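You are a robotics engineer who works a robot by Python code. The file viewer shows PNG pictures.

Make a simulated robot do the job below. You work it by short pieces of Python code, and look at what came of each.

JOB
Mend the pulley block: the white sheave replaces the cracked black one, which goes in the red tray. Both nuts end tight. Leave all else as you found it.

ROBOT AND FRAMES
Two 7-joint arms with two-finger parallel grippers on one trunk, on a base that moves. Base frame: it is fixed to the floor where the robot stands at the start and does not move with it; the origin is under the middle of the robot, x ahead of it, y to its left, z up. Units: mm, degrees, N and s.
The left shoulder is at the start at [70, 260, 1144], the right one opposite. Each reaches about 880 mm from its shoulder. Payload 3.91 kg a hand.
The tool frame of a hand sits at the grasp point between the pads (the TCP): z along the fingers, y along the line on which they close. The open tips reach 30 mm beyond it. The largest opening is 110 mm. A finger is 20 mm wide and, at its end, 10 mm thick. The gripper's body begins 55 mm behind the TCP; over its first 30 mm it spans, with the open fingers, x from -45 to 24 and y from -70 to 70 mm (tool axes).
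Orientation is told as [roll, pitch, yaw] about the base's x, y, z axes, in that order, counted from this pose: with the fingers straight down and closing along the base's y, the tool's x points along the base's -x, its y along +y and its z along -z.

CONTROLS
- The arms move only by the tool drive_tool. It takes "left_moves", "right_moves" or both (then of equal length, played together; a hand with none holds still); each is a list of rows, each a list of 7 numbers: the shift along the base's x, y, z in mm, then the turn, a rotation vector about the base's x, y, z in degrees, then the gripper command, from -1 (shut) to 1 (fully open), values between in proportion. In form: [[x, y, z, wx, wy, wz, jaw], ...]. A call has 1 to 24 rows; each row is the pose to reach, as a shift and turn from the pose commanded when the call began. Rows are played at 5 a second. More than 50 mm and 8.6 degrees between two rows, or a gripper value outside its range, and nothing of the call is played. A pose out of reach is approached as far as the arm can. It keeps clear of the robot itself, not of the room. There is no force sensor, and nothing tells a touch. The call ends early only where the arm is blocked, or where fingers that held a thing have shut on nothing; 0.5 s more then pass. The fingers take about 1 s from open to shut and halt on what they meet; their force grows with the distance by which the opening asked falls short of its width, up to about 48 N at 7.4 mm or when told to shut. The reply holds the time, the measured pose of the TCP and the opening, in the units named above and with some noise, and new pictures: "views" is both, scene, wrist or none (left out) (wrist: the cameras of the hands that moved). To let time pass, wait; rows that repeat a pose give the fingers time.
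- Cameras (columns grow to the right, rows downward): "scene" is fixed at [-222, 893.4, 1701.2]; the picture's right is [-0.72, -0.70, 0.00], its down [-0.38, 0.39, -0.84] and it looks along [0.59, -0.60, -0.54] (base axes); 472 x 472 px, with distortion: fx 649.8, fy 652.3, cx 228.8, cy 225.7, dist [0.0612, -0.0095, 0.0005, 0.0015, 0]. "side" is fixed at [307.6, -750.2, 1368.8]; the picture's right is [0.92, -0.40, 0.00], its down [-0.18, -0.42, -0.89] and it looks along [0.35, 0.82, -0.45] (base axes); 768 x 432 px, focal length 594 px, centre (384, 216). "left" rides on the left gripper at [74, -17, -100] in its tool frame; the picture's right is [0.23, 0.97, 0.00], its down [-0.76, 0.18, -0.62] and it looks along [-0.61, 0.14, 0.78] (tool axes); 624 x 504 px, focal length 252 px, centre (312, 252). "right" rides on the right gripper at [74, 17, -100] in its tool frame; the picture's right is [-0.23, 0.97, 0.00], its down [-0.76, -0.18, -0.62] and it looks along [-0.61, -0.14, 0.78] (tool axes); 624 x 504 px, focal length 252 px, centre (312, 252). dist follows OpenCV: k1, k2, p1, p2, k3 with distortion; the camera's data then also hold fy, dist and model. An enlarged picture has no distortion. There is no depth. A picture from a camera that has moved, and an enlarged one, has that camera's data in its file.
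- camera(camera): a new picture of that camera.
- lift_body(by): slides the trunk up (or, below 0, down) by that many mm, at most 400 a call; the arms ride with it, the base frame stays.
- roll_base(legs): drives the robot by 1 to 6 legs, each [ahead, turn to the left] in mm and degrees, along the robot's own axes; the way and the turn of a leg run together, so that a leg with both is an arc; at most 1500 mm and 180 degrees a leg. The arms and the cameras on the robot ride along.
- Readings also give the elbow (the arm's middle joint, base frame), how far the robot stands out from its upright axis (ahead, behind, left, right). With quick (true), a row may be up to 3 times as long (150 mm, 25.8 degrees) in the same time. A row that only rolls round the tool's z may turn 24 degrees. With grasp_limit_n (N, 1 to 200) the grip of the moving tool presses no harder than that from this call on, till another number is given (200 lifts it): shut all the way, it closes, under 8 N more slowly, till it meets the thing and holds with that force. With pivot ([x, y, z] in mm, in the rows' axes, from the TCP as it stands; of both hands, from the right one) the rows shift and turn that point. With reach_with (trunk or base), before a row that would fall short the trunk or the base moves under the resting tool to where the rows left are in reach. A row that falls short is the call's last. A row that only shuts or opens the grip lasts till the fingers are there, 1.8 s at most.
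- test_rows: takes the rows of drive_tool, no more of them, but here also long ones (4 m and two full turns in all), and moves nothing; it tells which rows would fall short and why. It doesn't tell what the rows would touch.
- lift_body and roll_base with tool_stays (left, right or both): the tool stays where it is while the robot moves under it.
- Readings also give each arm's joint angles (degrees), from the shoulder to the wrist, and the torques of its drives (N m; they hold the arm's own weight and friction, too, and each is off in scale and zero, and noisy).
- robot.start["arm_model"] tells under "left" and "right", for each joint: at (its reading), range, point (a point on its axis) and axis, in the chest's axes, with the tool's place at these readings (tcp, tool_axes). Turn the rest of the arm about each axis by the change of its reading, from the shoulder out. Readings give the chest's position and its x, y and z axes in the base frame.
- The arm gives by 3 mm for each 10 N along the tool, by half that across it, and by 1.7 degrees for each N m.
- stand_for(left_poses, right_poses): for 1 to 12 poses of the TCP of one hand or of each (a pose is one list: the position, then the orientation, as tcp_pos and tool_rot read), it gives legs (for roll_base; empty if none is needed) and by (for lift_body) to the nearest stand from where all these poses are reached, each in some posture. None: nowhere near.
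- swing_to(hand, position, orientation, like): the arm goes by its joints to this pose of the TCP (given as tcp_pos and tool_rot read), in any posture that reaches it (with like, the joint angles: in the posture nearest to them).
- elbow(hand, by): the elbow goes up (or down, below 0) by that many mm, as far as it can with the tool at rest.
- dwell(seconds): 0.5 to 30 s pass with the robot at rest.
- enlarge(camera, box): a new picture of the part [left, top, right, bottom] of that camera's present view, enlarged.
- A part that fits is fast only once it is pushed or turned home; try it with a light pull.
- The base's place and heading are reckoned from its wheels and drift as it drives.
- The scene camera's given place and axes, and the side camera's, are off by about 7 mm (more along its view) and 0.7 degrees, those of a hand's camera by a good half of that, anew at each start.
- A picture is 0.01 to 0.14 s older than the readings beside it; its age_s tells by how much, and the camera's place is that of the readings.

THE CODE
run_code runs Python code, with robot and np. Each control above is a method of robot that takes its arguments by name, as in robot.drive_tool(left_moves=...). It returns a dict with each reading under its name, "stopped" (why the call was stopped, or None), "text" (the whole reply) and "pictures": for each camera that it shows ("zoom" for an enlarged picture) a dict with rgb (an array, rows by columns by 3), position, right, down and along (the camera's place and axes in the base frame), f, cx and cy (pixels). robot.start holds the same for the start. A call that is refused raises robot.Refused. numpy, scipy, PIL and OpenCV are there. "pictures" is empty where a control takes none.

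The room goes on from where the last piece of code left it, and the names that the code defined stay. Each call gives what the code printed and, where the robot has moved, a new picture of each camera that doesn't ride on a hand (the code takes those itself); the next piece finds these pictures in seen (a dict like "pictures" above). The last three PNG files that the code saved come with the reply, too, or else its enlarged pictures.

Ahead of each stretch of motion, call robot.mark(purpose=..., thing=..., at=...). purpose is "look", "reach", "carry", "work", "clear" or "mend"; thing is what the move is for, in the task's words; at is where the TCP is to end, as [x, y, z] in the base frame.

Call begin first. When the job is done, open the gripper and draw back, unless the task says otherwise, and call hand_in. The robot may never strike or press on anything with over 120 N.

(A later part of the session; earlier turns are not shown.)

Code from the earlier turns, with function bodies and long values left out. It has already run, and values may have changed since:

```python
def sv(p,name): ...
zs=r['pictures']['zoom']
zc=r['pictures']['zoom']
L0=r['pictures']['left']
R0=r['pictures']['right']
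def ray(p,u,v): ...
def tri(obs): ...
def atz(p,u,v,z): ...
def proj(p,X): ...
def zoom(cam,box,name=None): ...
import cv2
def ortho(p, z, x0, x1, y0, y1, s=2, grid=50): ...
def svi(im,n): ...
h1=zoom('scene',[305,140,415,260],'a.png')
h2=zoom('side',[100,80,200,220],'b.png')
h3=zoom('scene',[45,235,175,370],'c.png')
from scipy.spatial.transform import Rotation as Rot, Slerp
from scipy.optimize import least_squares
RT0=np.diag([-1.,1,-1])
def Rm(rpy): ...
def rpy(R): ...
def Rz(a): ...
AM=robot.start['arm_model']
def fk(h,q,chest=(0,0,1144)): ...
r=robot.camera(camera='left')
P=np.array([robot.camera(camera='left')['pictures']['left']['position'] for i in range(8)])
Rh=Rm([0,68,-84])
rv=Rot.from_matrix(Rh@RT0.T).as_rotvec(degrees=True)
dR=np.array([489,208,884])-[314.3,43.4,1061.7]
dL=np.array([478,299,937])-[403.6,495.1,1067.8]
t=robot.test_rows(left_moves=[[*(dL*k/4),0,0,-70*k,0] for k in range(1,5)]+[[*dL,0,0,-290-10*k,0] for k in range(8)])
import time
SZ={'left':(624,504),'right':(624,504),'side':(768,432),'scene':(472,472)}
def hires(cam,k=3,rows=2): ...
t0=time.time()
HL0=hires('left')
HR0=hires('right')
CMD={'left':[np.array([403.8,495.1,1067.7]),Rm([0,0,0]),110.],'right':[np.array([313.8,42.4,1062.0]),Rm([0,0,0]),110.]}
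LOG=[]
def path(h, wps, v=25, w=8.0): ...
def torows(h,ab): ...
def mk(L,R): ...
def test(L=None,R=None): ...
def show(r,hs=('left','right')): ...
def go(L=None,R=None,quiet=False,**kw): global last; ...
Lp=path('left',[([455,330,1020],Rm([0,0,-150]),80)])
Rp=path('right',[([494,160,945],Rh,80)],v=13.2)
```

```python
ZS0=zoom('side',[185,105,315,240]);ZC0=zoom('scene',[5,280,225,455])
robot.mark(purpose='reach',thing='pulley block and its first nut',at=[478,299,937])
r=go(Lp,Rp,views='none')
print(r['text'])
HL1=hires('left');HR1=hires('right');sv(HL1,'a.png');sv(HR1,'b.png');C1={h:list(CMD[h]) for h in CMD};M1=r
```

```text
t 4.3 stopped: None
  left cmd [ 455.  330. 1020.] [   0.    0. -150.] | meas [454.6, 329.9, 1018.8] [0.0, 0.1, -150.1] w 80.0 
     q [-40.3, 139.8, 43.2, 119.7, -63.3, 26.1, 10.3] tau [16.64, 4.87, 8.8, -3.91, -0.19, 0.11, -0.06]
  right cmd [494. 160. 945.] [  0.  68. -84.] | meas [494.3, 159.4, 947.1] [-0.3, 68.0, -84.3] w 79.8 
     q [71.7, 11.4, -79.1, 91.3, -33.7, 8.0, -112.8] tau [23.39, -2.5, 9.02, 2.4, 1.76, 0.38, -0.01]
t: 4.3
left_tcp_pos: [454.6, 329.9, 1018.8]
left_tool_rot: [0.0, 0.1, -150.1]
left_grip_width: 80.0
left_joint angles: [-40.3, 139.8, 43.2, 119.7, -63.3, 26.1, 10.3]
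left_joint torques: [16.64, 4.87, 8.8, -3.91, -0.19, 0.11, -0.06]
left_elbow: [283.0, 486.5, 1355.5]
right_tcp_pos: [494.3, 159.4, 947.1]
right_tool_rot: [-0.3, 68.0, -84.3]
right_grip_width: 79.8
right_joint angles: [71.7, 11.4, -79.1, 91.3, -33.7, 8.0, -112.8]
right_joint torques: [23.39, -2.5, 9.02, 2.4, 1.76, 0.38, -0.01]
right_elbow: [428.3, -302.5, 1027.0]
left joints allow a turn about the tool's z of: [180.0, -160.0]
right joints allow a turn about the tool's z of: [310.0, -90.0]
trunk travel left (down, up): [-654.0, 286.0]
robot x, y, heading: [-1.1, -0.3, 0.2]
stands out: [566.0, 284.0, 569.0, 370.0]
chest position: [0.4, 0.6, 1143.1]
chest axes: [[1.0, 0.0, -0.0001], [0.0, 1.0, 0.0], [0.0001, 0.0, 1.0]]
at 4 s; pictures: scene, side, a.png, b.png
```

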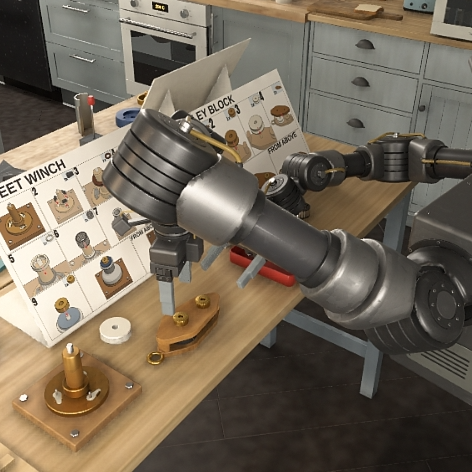

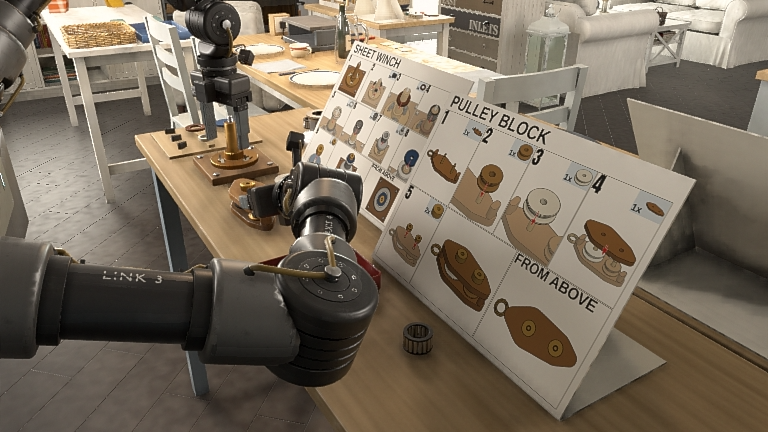

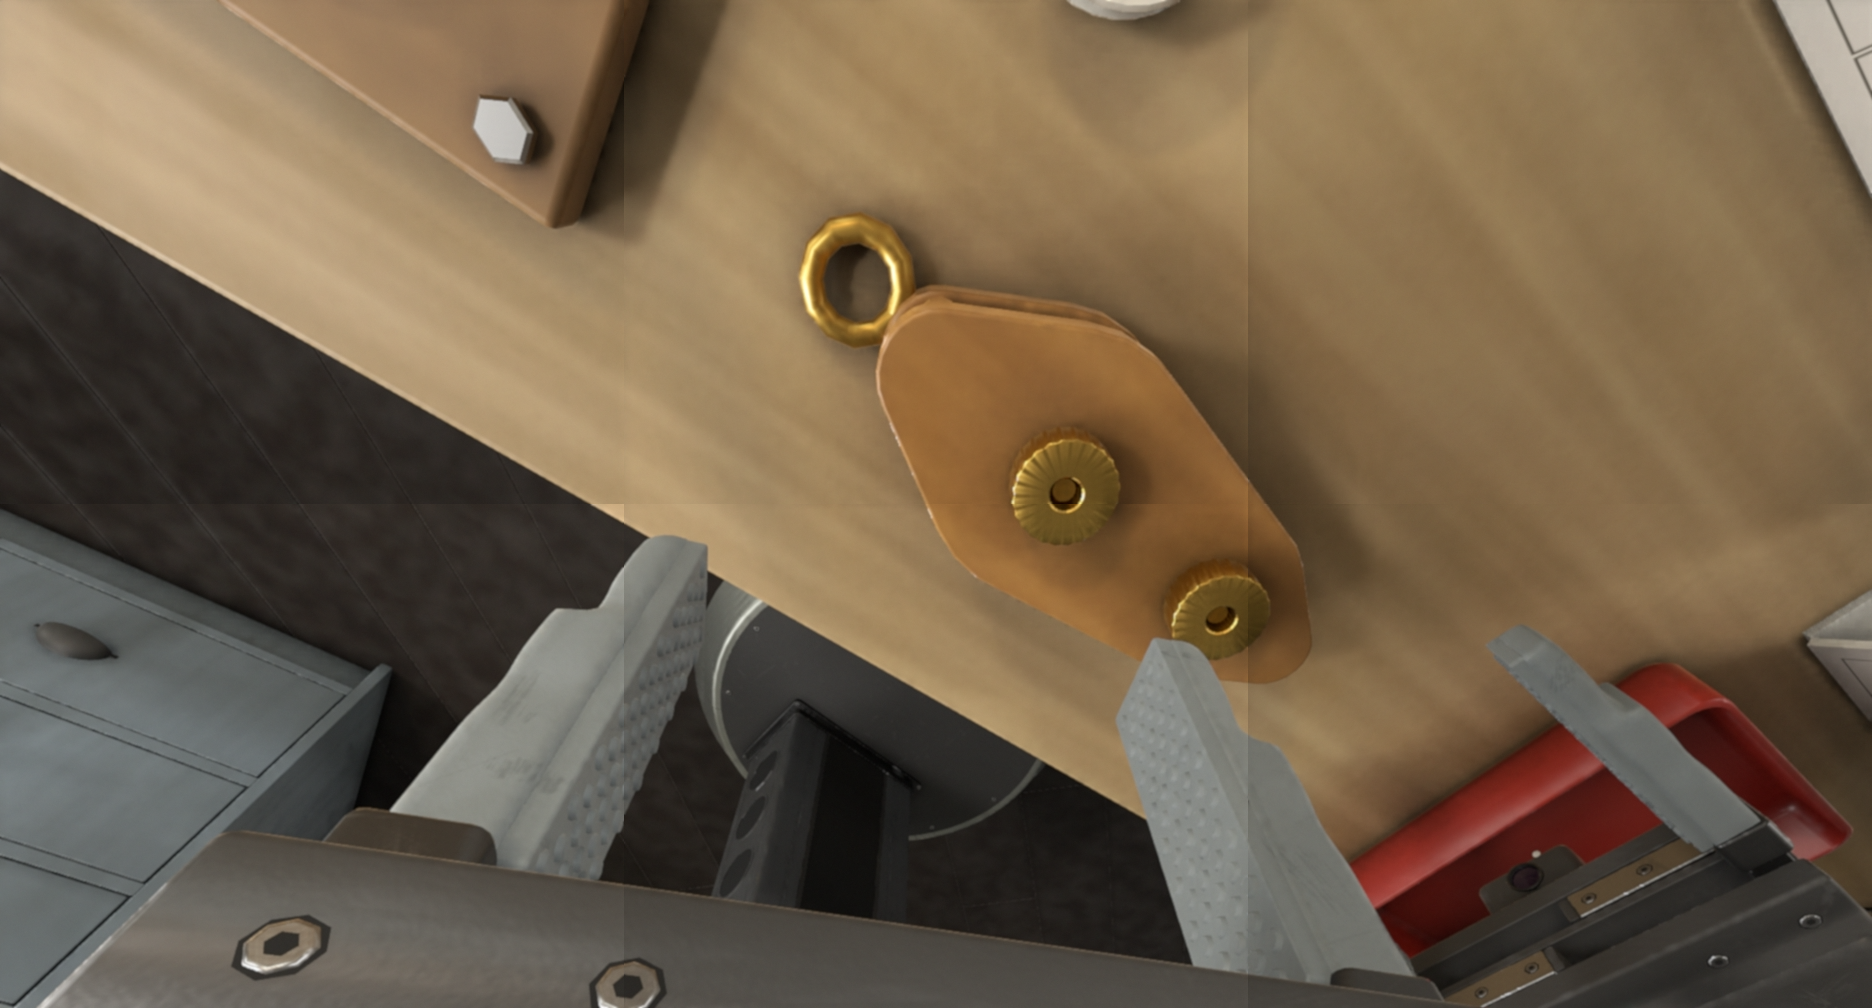

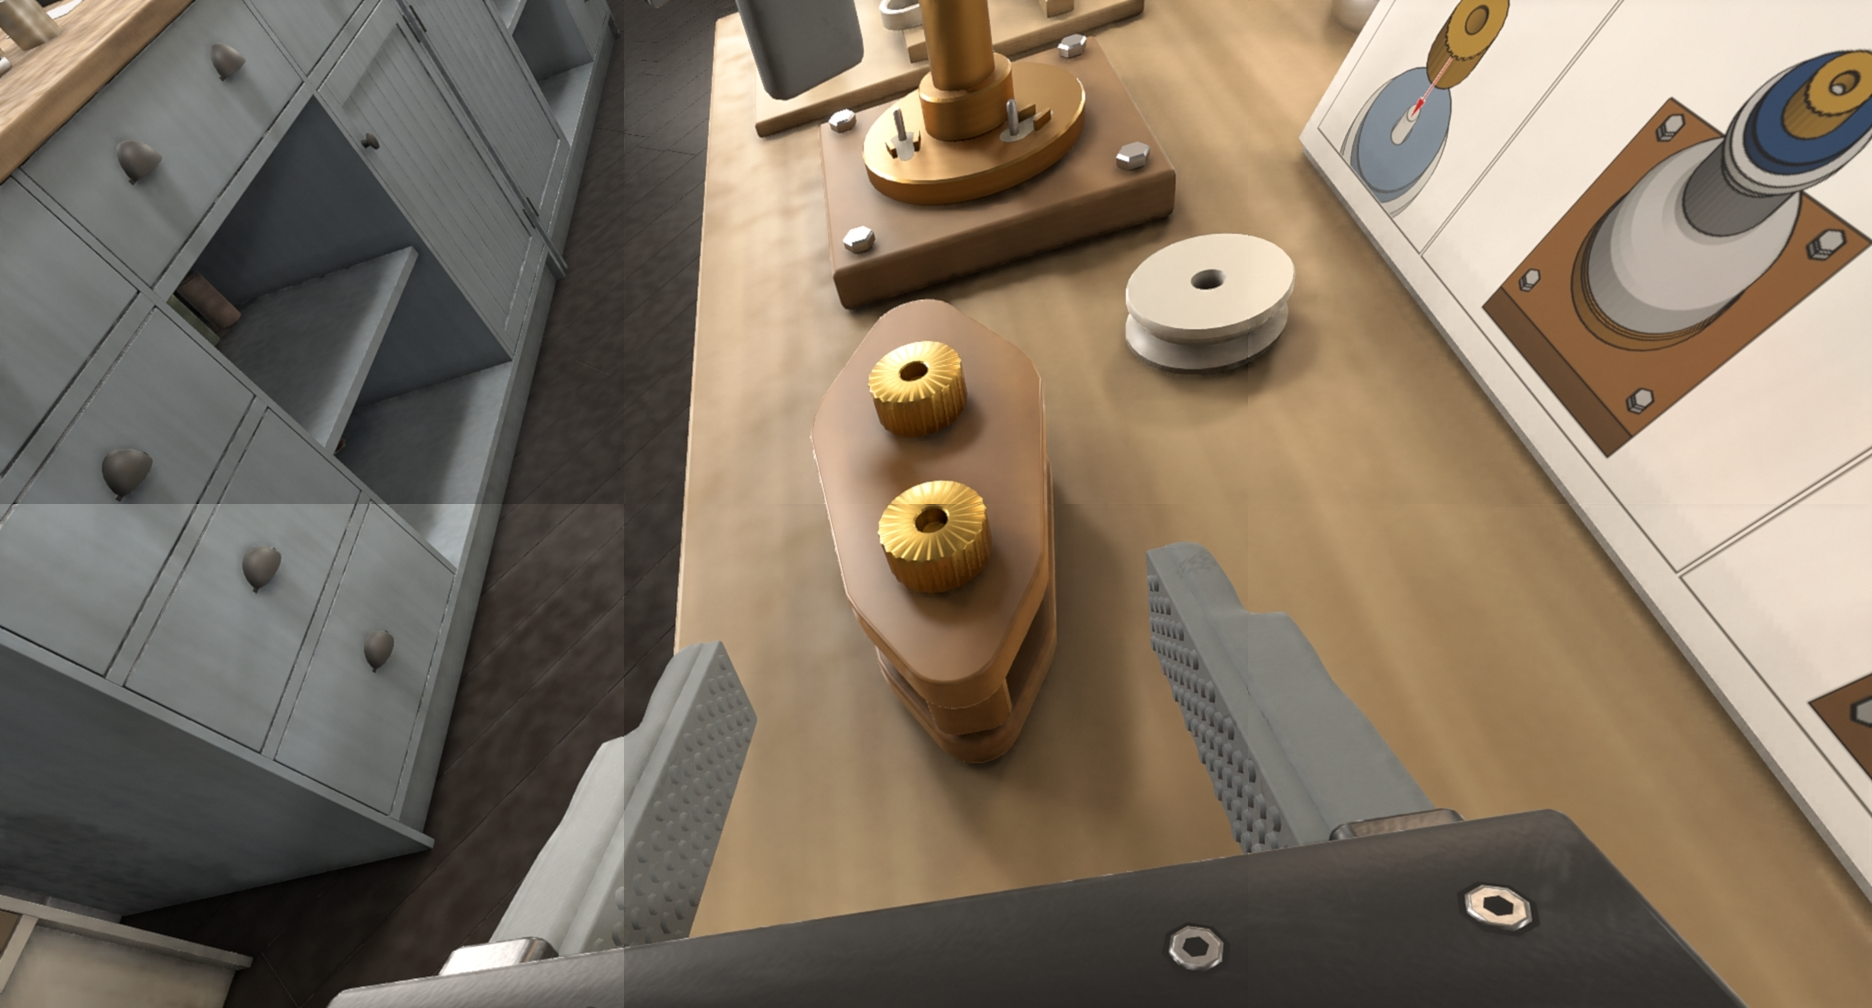

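```python
CT={'left':np.array([74.,-17,-100]),'right':np.array([74.,17,-100])}
def camR(p): 
    M=np.array([p['right'],p['down'],p['along']]).T
    return Rot.from_matrix(M).as_matrix()
# nominal camera axes in tool frame
def nomR(s):
    al=np.array([-0.6078,s*0.142,0.7813]);al/=np.linalg.norm(al);ri=np.array([s*0.142,0.6078,0]);ri/=np.linalg.norm(ri)
    return np.array([ri,np.cross(al,ri),al]).T
CR={'left':nomR(1),'right':nomR(-1)}
def toolfrompic(h,p):
    R=camR(p)@CR[h].T;return np.array(p['position'])-R@CT[h],R
for h,p in (('left',HL0),('left',HL1),('right',HR0),('right',HR1)):
    a,b=toolfrompic(h,p);print(h,a.round(1),rpy(b).round(2))
SH=[ # name, cam, pic, tool pose, obs
 ('L0','left',HL0,(np.array([403.8,495.1,1067.7]),Rm([0,0,0])),dict(A=(325,534),B=(129,513),W=(610,734),b1=(797,490),b2=(806,746),b3=(1120,516),b4=(1060,762))),
 ('R0','right',HR0,(np.array([313.8,42.4,1062.0]),Rm([0,0,0])),dict(A=(1662,714),W=(1708,799))),
 ('L1','left',HL1,(np.array([454.8,330,1019.4]),Rm([0,0,-150])),dict(A=(1066,494),B=(1220,620),b1=(502,130),ring=(857,281))),
 ('R1','right',HR1,(np.array([494.1,159.7,946]),Rm([0,68,-84])),dict(A=(913,371),B=(931,519),W=(1208,279),b1=(858,236),b2=(1133,152),b3=(842,117),b4=(1072,43))),
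 ('S','side',zs,None,dict(A=(301,159.5),B=(351,217),W=(497,137),b1=(152,114),b2=(408,62),b3=(74,30))),
 ('C','scene',zc,None,dict(A=(305,207),B=(379.5,150.5),W=(84.5,243),b1=(133,435),ring=(221,346))),
]
FO={'left':[((1,-55),(620,524)),((-1,-55),(619,630)),((1,55),(1230,654)),((-1,55),(1186,733)),((1,-40),(707,545)),((1,40),(1153,639)),((-1,40),(1116,720))],
    'right':[((1,-55),(651,657)),((-1,-55),(690,733)),((1,55),(1233,535)),((-1,55),(1232,632)),((1,-40),(720,641)),((-1,-40),(757,718)),((1,40),(1147,553)),((-1,40),(1150,646))]}
PT=dict(A=[478,299,916],B=[485,236,916],W=[577,377,878],b1=[440,450,885],b2=[560,468,885],b3=[420,570,885],b4=[540,590,885],ring=[470,373,867])
cams=['left','right','side','scene']
def rv2(v): return Rot.from_rotvec(v,degrees=True).as_matrix()
def pj(o,R,p,X):
    c=(np.array(X)-o)@R;return np.array([p['cx']+p['f']*c[0]/c[2],p['cy']+p['f']*c[1]/c[2]])
def BA():
    names=list(PT)
    def unpack(x):
        ce={c:x[6*i:6*i+6] for i,c in enumerate(cams)};k=24
        se=x[k:k+6*len(SH)].reshape(-1,6);k+=6*len(SH)
        pts={n:x[k+3*i:k+3*i+3] for i,n in enumerate(names)};return ce,se,pts,x[-3:]
    def res(x,verb=False):
        ce,se,pts,fg=unpack(x);o=[]
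        for c in cams:
            s=(2.5,.3) if c in CT else (5,.5);o+=list(ce[c][:3]/s[0])+list(ce[c][3:]/s[1])
        o+=list((fg-[10,0,30])/[1,.5,.7])
        for (n,c,p,tp,ob),e in zip(SH,se):
            o+=list(e[:3]/.5)+list(e[3:]/.08)
            if tp is None: O=p['position']+ce[c][:3];R=rv2(ce[c][3:])@camR(p)
            else:
                Rt=rv2(e[3:])@tp[1];O=tp[0]+e[:3]+Rt@(CT[c]+ce[c][:3]);R=Rt@rv2(ce[c][3:])@CR[c]
            for k,uv in ob.items():
                d=pj(O,R,p,pts[k])-uv;o+=list(d/1.0)
                if verb and np.abs(d).max()>1.2:print(n,k,d.round(1))
        for c in FO:
            for (sx,y),uv in FO[c]:
                d=pj(CT[c]+ce[c][:3],rv2(ce[c][3:])@CR[c],HL0,[sx*fg[0],y+np.sign(y)*fg[1],fg[2]])-uv;o+=list(d/2)
                if verb and np.abs(d).max()>2:print(c,sx,y,d.round(1))
        return np.array(o)
    x0=np.r_[np.zeros(24+6*len(SH)),np.ravel([PT[n] for n in names]),10,0,30]
    s=least_squares(res,x0);res(s.x,True);ce,se,pts,fg=unpack(s.x)
    sd=np.sqrt(np.diag(np.linalg.inv(s.jac.T@s.jac)));ced,_,pd,_=unpack(sd)
    print('cost',s.cost,len(s.fun)-len(x0),'fg',fg.round(2))
    for c in cams:print(c,ce[c].round(2),ced[c].round(2))
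    for sh,e in zip(SH,se):print(sh[0],e.round(2))
    for n in names:print(n,pts[n].round(1),pd[n].round(1))
    return ce,pts
CE,PTS=BA()
```

```text
left [ 404.5  495.2 1067.4] [0.01 0.   0.01]
left [ 454.7  329.5 1020.4] [-1.3000e-01  9.0000e-02 -1.5008e+02]
right [ 313.6   41.8 1061.5] [-0.03  0.04  0.09]
right [495.7 158.7 944.7] [ -0.23  68.17 -84.33]
left 1 -55 [-3.1  2.2]
left -1 -55 [ 1.5 -3.1]
right -1 55 [-1.4 -2.3]
right -1 -40 [0.7 2.9]
cost 23.23815862354536 68 fg [ 9.72  0.58 29.1 ]
left [-4.68  1.9   6.36 -0.26 -0.05  0.25] [0.59 0.44 0.73 0.13 0.16 0.11]
right [-1.43 -0.55  0.83 -0.05  0.02 -0.24] [0.53 0.39 0.82 0.1  0.12 0.11]
side [-1.08 -0.98 -0.19  0.05 -0.23  0.14] [2.71 3.39 3.2  0.13 0.21 0.12]
scene [ 2.98 -3.12 -4.64  0.11  0.08  0.12] [3.74 3.81 4.19 0.21 0.21 0.18]
L0 [-0.24  0.44 -0.07  0.02  0.02  0.01]
R0 [ 0.26 -0.02  0.2   0.01 -0.02 -0.04]
L1 [-0.52 -0.32 -0.04 -0.02  0.02 -0.03]
R1 [ 0.48 -0.05 -0.05  0.02 -0.01 -0.03]
S [-0. -0. -0.  0.  0. -0.]
C [-0.  0.  0. -0.  0. -0.]
A [478.5 303.3 914.5] [0.4 0.4 0.6]
B [485.  242.  914.4] [0.4 0.5 0.6]
W [576.5 380.8 877.6] [0.5 0.5 0.7]
b1 [440.8 453.7 882.2] [0.4 0.5 0.8]
b2 [559.4 471.  882.3] [0.6 0.7 0.8]
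b3 [423.8 573.6 881.7] [0.6 0.8 1.1]
b4 [542.6 590.1 881.9] [0.8 0.9 1. ]
ring [471.4 373.2 865.4] [0.4 0.5 1.1]
at 4 s; pictures: none, as the robot has not moved
```

```python
def cal(p,c,tp=None):
    q=dict(p)
    if c in CT:
        if tp is None: tp=CMD[c]
        q['position']=tp[0]+tp[1]@(CT[c]+CE[c][:3]);R=tp[1]@rv2(CE[c][3:])@CR[c]
    else:
        q['position']=p['position']+CE[c][:3];R=rv2(CE[c][3:])@camR(p)
    q['right'],q['down'],q['along']=R.T;return q
def circ(c,r,n=72):
    a=np.linspace(0,2*np.pi,n,endpoint=False);return np.array(c)+np.stack([r*np.cos(a),r*np.sin(a),0*a],1)
def over(p,sets,box=None,s=1):
    im=p['rgb']
    if box is None: box=[0,0,im.shape[1],im.shape[0]]
    im=cv2.resize(np.ascontiguousarray(im[box[1]:box[3],box[0]:box[2]]),None,fx=s,fy=s,interpolation=cv2.INTER_CUBIC)
    cols=[(0,255,0),(255,0,0),(0,128,255),(255,0,255),(0,255,255),(255,255,255)]
    for i,X in enumerate(sets):
        for u,v in (proj(p,np.atleast_2d(X))-box[:2])*s:
            if abs(u)<1e4 and abs(v)<1e4: cv2.circle(im,(int(u),int(v)),1,cols[i%6],-1)
    return im
cR1=cal(HR1,'right',(np.array([494.58,159.65,945.95]),Rh));cL1=cal(HL1,'left',(np.array([454.3,329.7,1019.4]),Rm([0,0,-150])));cL0=cal(HL0,'left',(np.array([403.6,495.5,1067.6]),RT0))
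A,B,W=PTS['A'],PTS['B'],PTS['W']
dz=lambda z:np.array([0,0,z])
i1=over(cR1,[circ(W,28.5),circ(W-dz(18),28.5),circ(W,5.5,24)],[1100,210,1320,400],4)
i2=over(cR1,[circ(B,14),circ(B-dz(12),14),circ(B,4.5,24)],[840,450,1030,640],4)
svi(np.hstack([i1,i2]),'a.png')
print('board corner',tri([(cR1,1302,146),(cL0,826,830)]))
print('winch corner bottom',tri([(cR1,850,309),(cal(zs,'side'),138,175)]))
svi(np.vstack([ortho(cR1,902.5,425,535,180,400,4,20),ortho(cL1,902.5,425,535,180,400,4,20)]),'b.png')
ze=cal(zoom('side',[230,220,420,400]),'side')
_,_,J=fk('right',M1['right_joint angles']);print(J.round(0))
ax=np.cross(J[3]-J[1],J[5]-J[3]);ax/=np.linalg.norm(ax);print(ax)
svi(over(ze,[[J[3]+ax*k for k in range(-100,101,20)],J[3]]),'c.png')
```

```text
board corner (array([632.3, 487.9, 862.1]), [0.2, 0.2])
winch corner bottom (array([430.4, 442.4, 858.9]), [0.5, 0.5])
[[  70. -188. 1144.]
 [  70. -260. 1144.]
 [ 176. -283. 1109.]
 [ 430. -305. 1031.]
 [ 510.  -86. 1051.]
 [ 513.  -16. 1018.]
 [ 508.   35.  998.]]
[ 0.29396967 -0.04254181  0.95486754]
at 4 s; pictures: a.png, b.png, c.png
```

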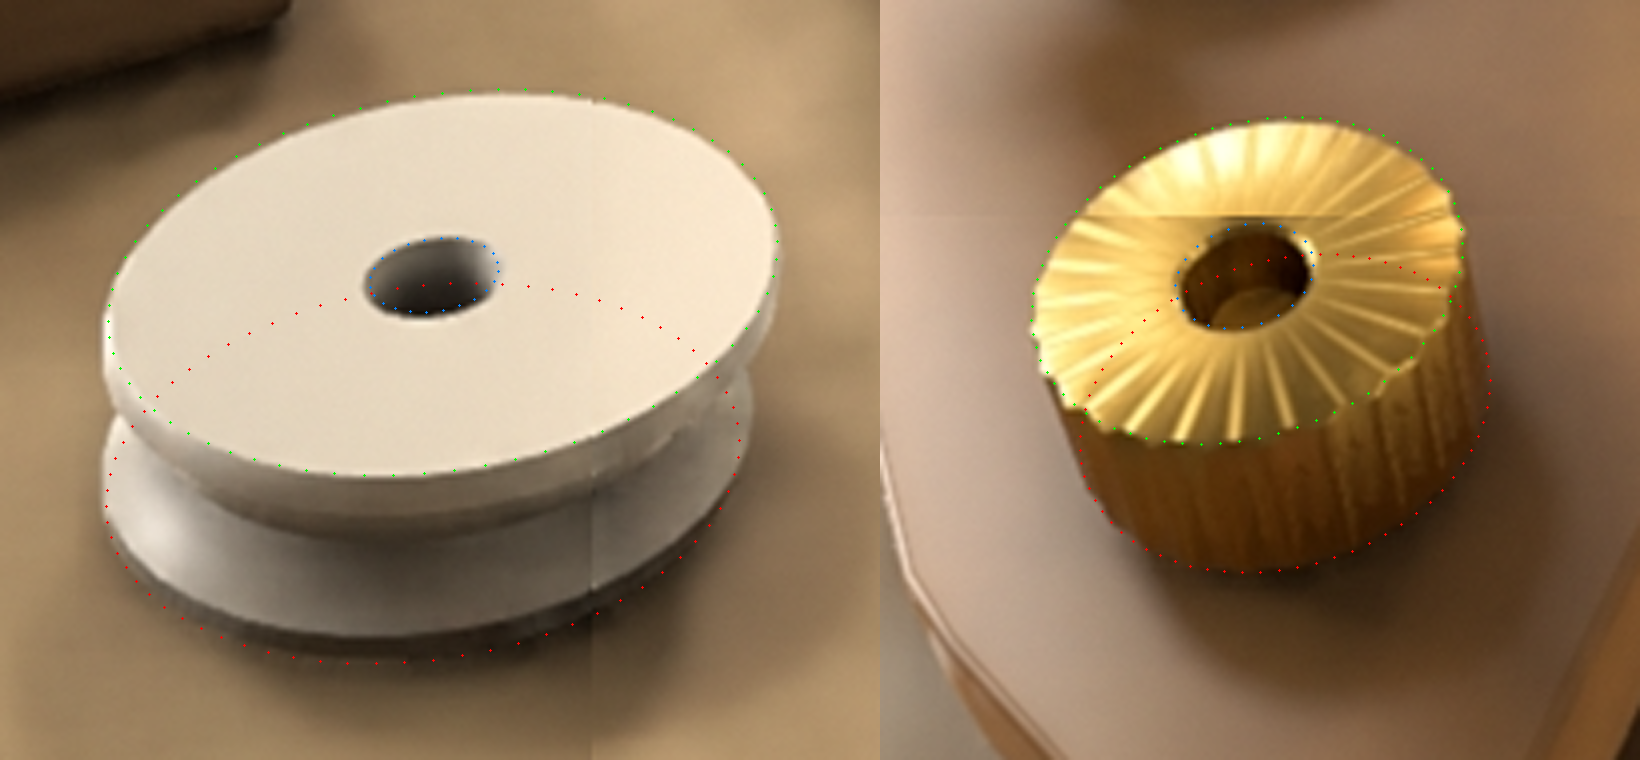

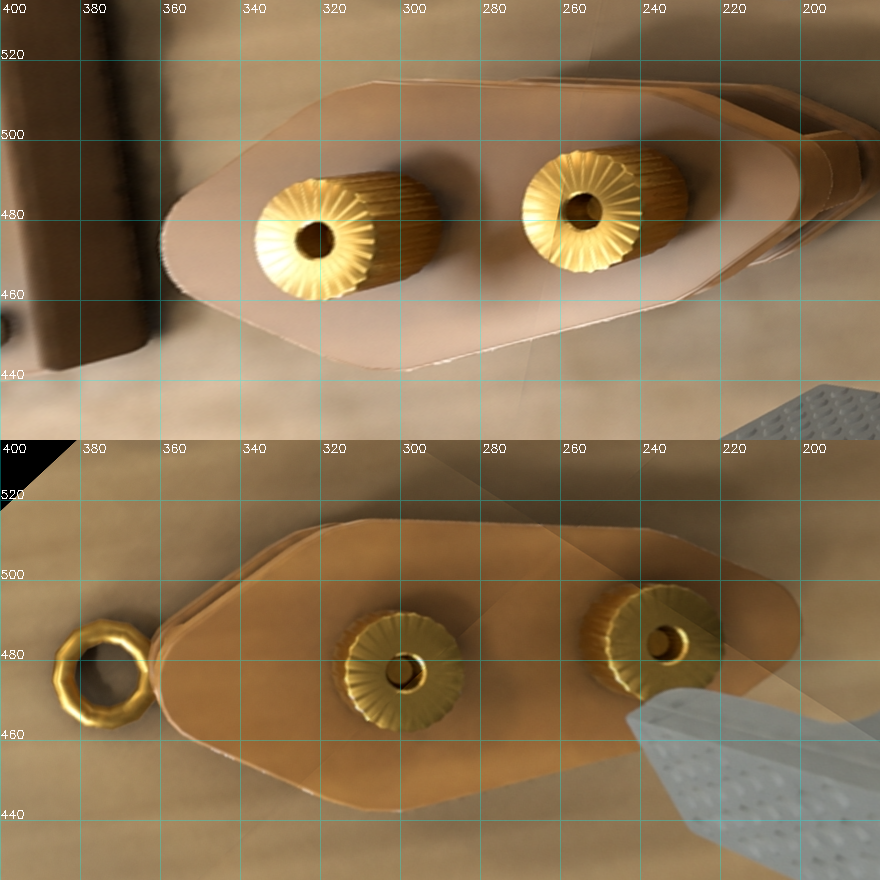

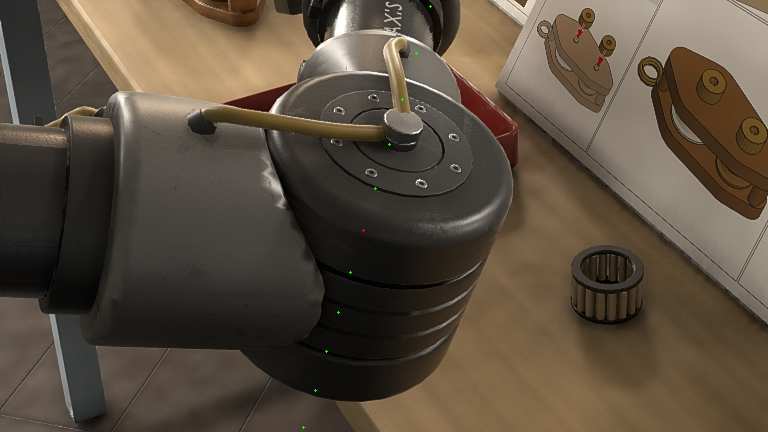

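```python
U=(A-B);U[2]=0;U/=np.linalg.norm(U)
PH=B+U*(-24.8);PH[2]=883
print(PH)
def Y(a): return Rm([0,0,a])
for N in (A,B):
    pn=np.array([N[0],N[1],934.5])
    Lp=[(pn+dz(40),Y(-230),50),(pn,Y(-320),50)]+[(pn,Y(-320+20*k),28) for k in range(1,19)]
    Rp=[(PH,Rh,80),(PH,Rh,57)]
    print(test(Lp,Rp))
```

```text
[487.63324561 217.33832537 883.        ]
left hand would fall short: row 19, 20 (row 19: joint 1, 7 at its end (1 is at the shoulder); short by 2.0 mm and 7.0 degrees; another posture of the arm reaches the last pose; with reach_with the robot looks for a place from which the rows are in reach)
left hand would fall short: row 19, 20 (row 19: joint 1, 2, 7 at its end (1 is at the shoulder); short by 2.0 mm and 16.0 degrees; another posture of the arm reaches the last pose; with reach_with the robot looks for a place from which the rows are in reach)
at 4 s; pictures: scene, side
```

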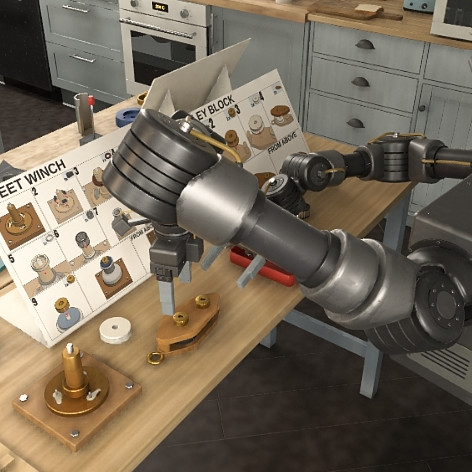

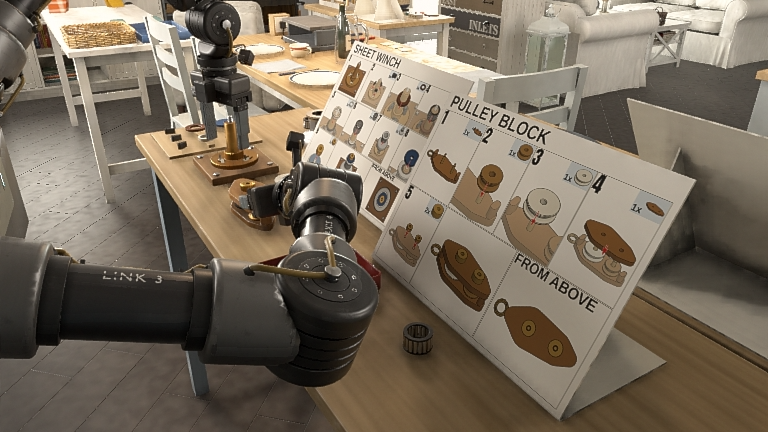

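```python
robot.mark(purpose='reach',thing='pulley block and its first nut',at=[478.5,303.3,934.5])
Lp=path('left',[([A[0],A[1],955],Y(-320),46)])
Rp=path('right',[(PH,Rh,72)],v=7)
r=go(Lp,Rp,views='none');print(r['right_elbow'],r['chest position'])
HL2=hires('left');HR2=hires('right');C2={h:list(CMD[h]) for h in CMD}
for h,p in (('left',HL2),('right',HR2)):
    a,b=toolfrompic(h,p);print(h,a.round(1),rpy(b).round(2))
S_=[circ(A,14,36),circ(B,14,36),circ(W,28.5,36),[PTS[k] for k in PTS]]
svi(over(cal(HL2,'left'),S_),'a.png');svi(over(cal(HR2,'right'),S_),'b.png')
```

```text
t 9.2 stopped: None
  left cmd [478.5 303.3 955. ] [ 0.  0. 40.] | meas [476.2, 303.3, 953.1] [0.2, 0.2, 40.3] w 45.8 
     q [-49.1, 146.0, 39.0, 116.9, -53.5, 19.1, -155.9] tau [18.21, 3.81, 8.33, -3.23, -0.05, 0.14, -0.07]
  right cmd [487.6 217.3 883. ] [  0.  68. -84.] | meas [487.2, 216.8, 884.6] [-0.4, 68.1, -84.4] w 71.1 
     q [66.7, 2.6, -83.5, 80.0, -29.2, 7.9, -119.5] tau [22.74, -4.13, 8.46, 3.52, 1.77, 0.38, -0.14]
[419.7, -246.9, 995.6] [0.1, 0.3, 1143.5]
left [478.8 303.5 953. ] [ 0.11  0.27 40.24]
right [487.  216.2 882.7] [ -0.18  68.19 -84.18]
at 9 s; pictures: scene, side, a.png, b.png
```

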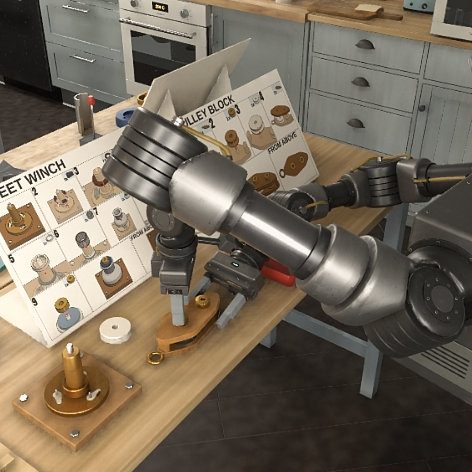

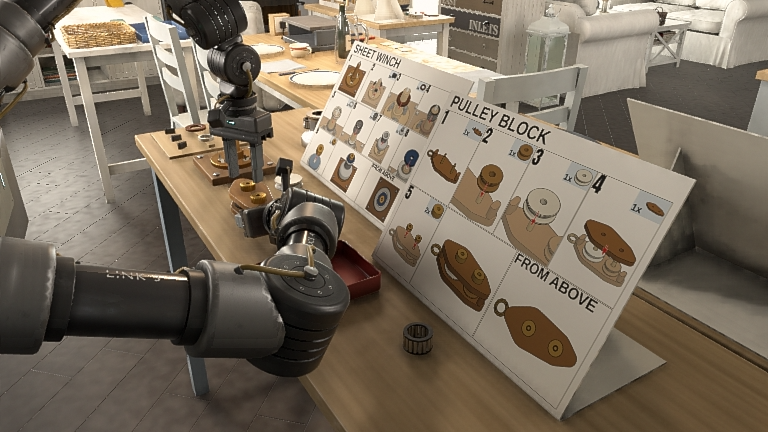

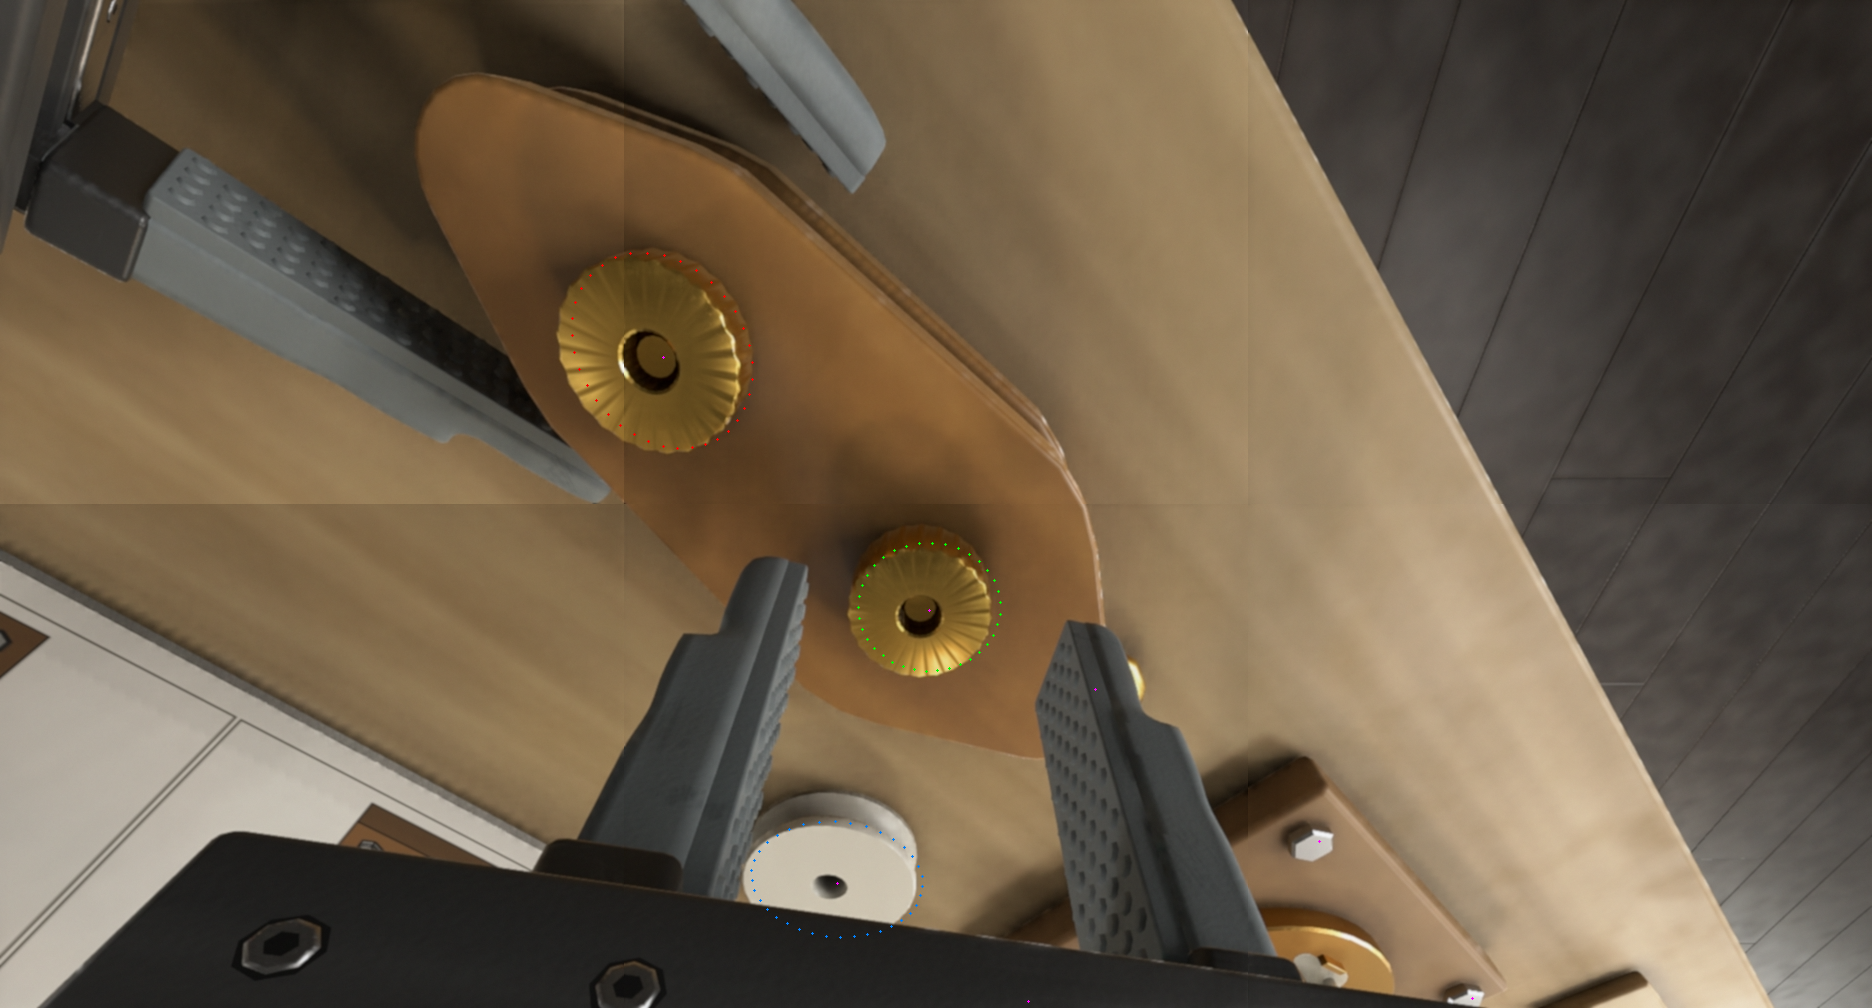

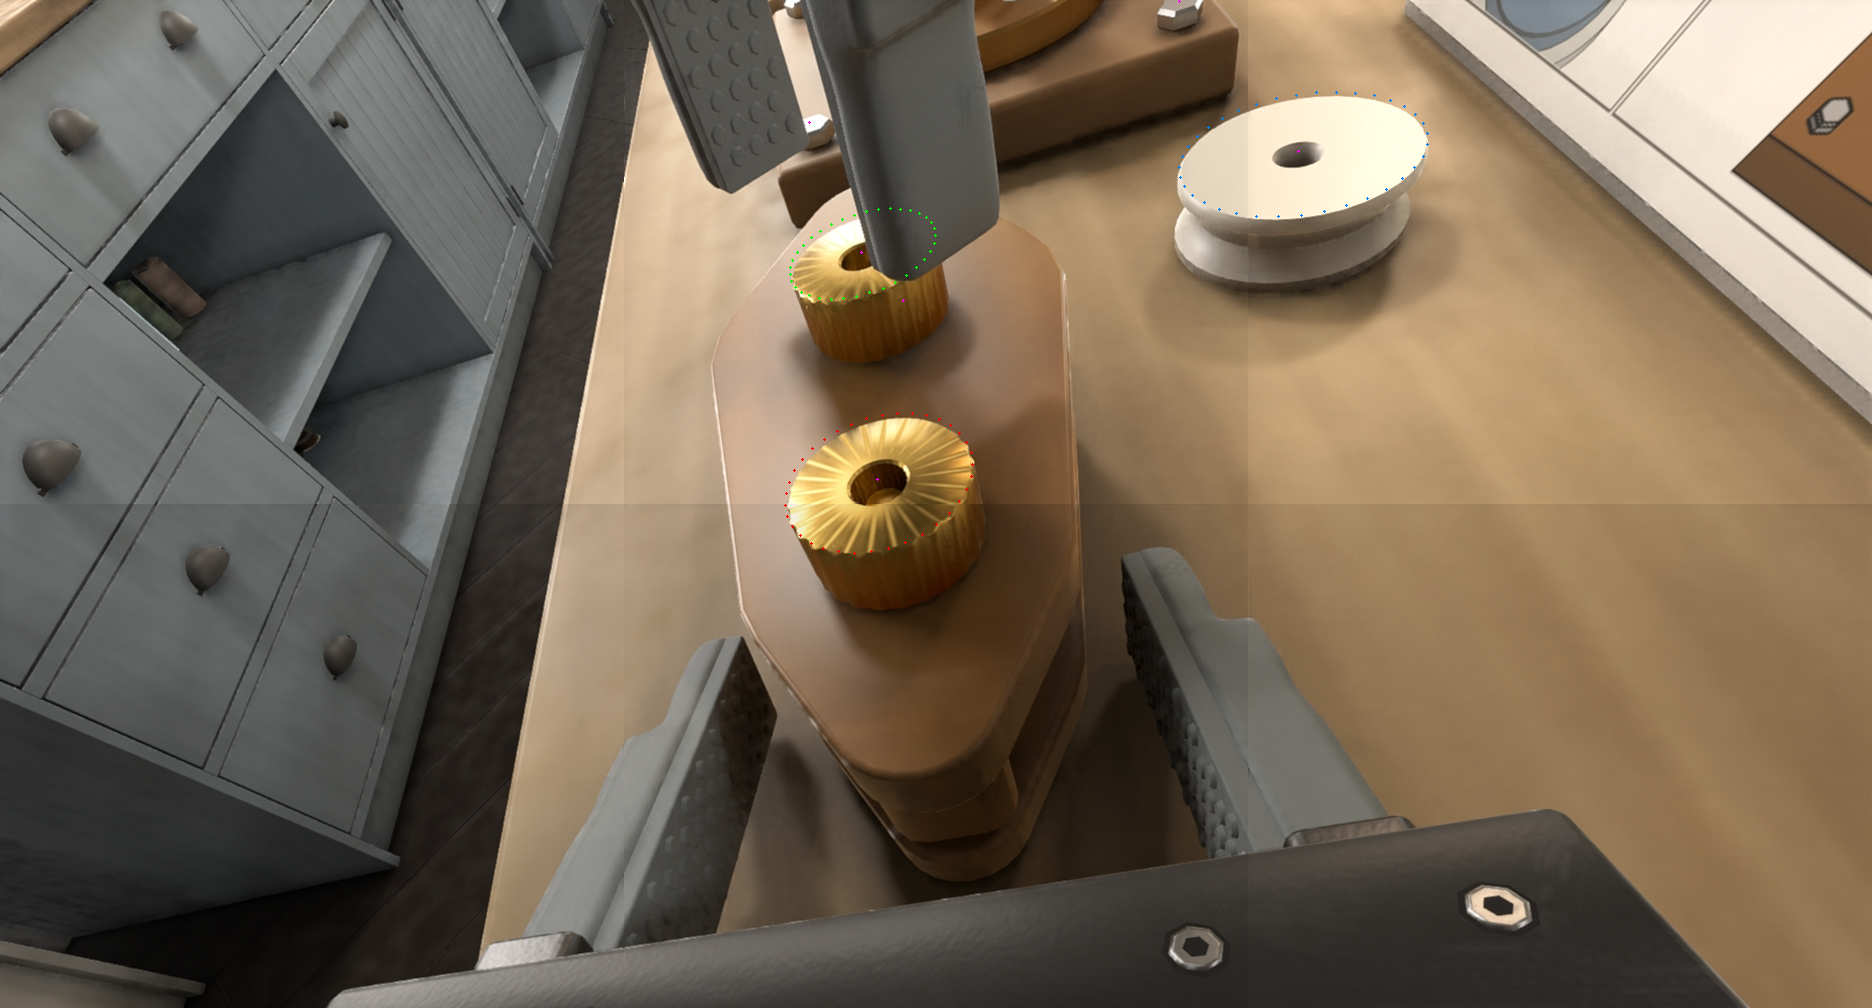

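```python
SH.append(('L2','left',HL2,(np.array([477.6,303.4,953.4]),Rm([.15,.22,40.25])),dict(A=(919,615),B=(649,361),W=(830,886.5),b1=(1312,846))))
SH.append(('R2','right',HR2,(np.array([487.3,216.8,883.4]),Rm([-.25,68.14,-84.27])),dict(B=(878,482),W=(1297,154.5),b1=(812,124))))
SH[3]=SH[3][:3]+((np.array([494.6,159.4,945.6]),Rm([-.26,68.08,-84.3])),)+SH[3][4:]
SH[2]=SH[2][:3]+((np.array([454.7,329.8,1019.7]),Rm([-.06,.09,-150.09])),)+SH[2][4:]
FO['left']+=[((1,-22.9),(807,566)),((1,22.9),(1068,620)),((-1,22.9),(1036,704))]
CE,PTS=BA();A,B,W=PTS['A'],PTS['B'],PTS['W']
def intool(c,p,u,v,zt):
    R=rv2(CE[c][3:])@CR[c];o=CT[c]+CE[c][:3];d=R@np.array([(u-p['cx'])/p['f'],(v-p['cy'])/p['f'],1]);return o+d*(zt-o[2])/d[2]
for z in (38,39,40):print(intool('left',HL2,919,615,z))
```

```text
left 1 -55 [-3.6  2.3]
left -1 -55 [ 1.1 -3.2]
right -1 55 [-1.4 -2.3]
right -1 -40 [0.5 2.7]
cost 26.93411524149081 88 fg [ 9.73  0.78 29.03]
left [-4.27  1.86  6.01 -0.29 -0.14  0.27] [0.45 0.32 0.66 0.1  0.13 0.09]
right [-1.07 -0.22  0.36  0.05 -0.03 -0.21] [0.43 0.35 0.7  0.1  0.1  0.1 ]
side [-0.21 -2.23 -0.52  0.1  -0.11  0.13] [2.64 3.28 3.07 0.13 0.2  0.12]
scene [ 3.43 -2.19 -3.85  0.1   0.1   0.07] [3.7  3.77 4.16 0.2  0.21 0.17]
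L0 [-0.22  0.36 -0.14 -0.    0.04  0.01]
R0 [ 0.33 -0.15  0.12 -0.01 -0.02 -0.05]
L1 [-0.33 -0.49 -0.14 -0.03  0.02  0.01]
R1 [ 0.2  -0.08  0.01  0.04 -0.01 -0.05]
S [ 0.  0.  0.  0. -0.  0.]
C [-0. -0.  0.  0.  0. -0.]
L2 [-0.43  0.49  0.18  0.04 -0.   -0.04]
R2 [ 0.43 -0.08  0.01 -0.03 -0.02  0.02]
A [478.7 302.9 914.5] [0.3 0.3 0.5]
B [485.2 241.4 914.5] [0.3 0.4 0.5]
W [576.7 380.4 877.5] [0.4 0.4 0.6]
b1 [441.  453.7 882.4] [0.4 0.4 0.6]
b2 [559.7 470.8 882.2] [0.5 0.6 0.7]
b3 [423.9 573.6 882.1] [0.5 0.7 0.9]
b4 [542.9 590.1 881.9] [0.7 0.9 0.9]
ring [471.6 372.9 865.4] [0.4 0.4 1. ]
[-0.04609125 -1.99596649 38.        ]
[-0.5747144  -1.89636533 39.        ]
[-1.10333755 -1.79676416 40.        ]
at 9 s; pictures: none, as the robot has not moved
```

```python
pL=CMD['left'][0]+[1.7,-1.1,-19]
Lp=path('left',[(pL,None,42)],v=5)
Rp=[(PH,Rh,66),(PH,Rh,61),(PH,Rh,57),(PH,Rh,52),(PH,Rh,0),(PH,Rh,0)]
r=go(Lp,Rp,views='none')
def zl_(name=None): return zoom('left',[255,168,359,252],name)
def zr_(box=[235,50,339,134],name=None): return zoom('right',box,name)
def tooldots(c,p,sets,**k):
    return over(cal(p,c,(np.zeros(3),np.eye(3))),sets,**k)
p1=zl_();p2=zoom('right',[170,40,440,300])
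svi(np.hstack([tooldots('left',p1,[circ([0,0,20],14,36),circ([0,0,20],4.5,16)]),p2['rgb']]),'a.png')
```

```text
t 11.7 stopped: None
  left cmd [480.2 302.2 936. ] [ 0.  0. 40.] | meas [480.5, 307.9, 937.4] [0.8, -1.1, 40.9] w 41.7 
     q [-51.2, 146.7, 38.1, 116.2, -53.1, 16.4, -155.4] tau [15.36, 6.7, 16.43, 3.4, 6.69, 2.45, -0.56]
  right cmd [487.6 217.3 883. ] [ -0.  68. -84.] | meas [487.3, 207.6, 888.1] [0.8, 68.0, -82.7] w 21.0 
     q [67.2, 3.8, -83.4, 81.0, -29.7, 8.4, -119.6] tau [19.43, -12.1, 6.35, 1.91, 2.37, -0.91, 0.21]
at 12 s; pictures: scene, side, a.png
```

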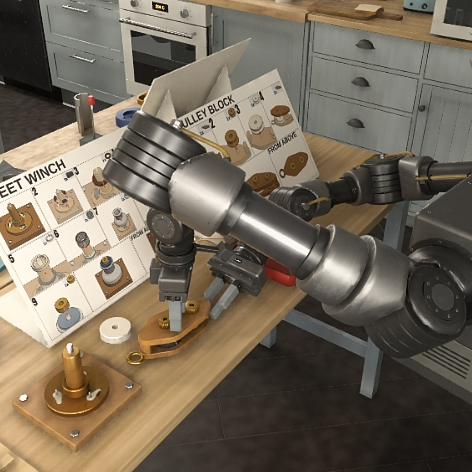

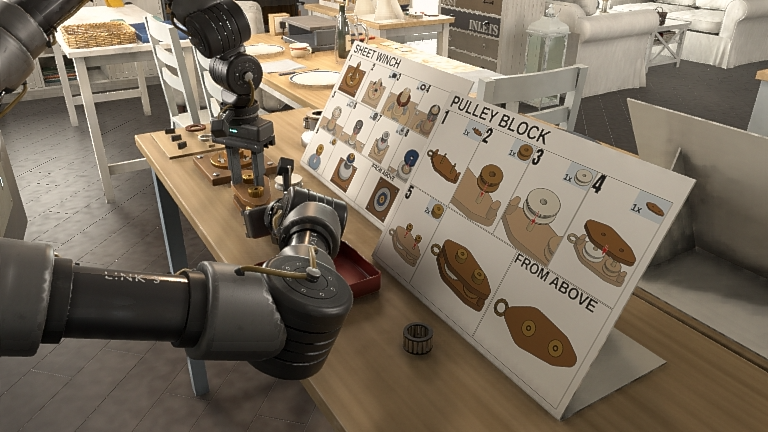

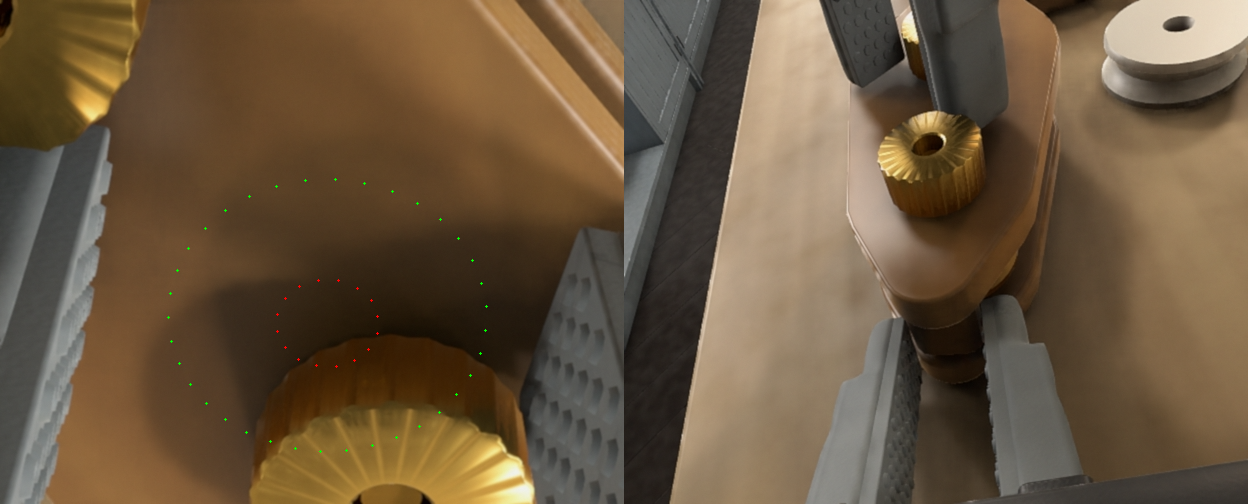

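```python
HL3=hires('left');HR3=hires('right');sv(HL3,'a.png');sv(HR3,'b.png')
p=zoom('scene',[115,265,245,375]);q=zoom('side',[205,160,325,245])
svi(np.hstack([p['rgb'][:432],q['rgb']]),'c.png')
```

```text
at 12 s; pictures: a.png, b.png, c.png
```

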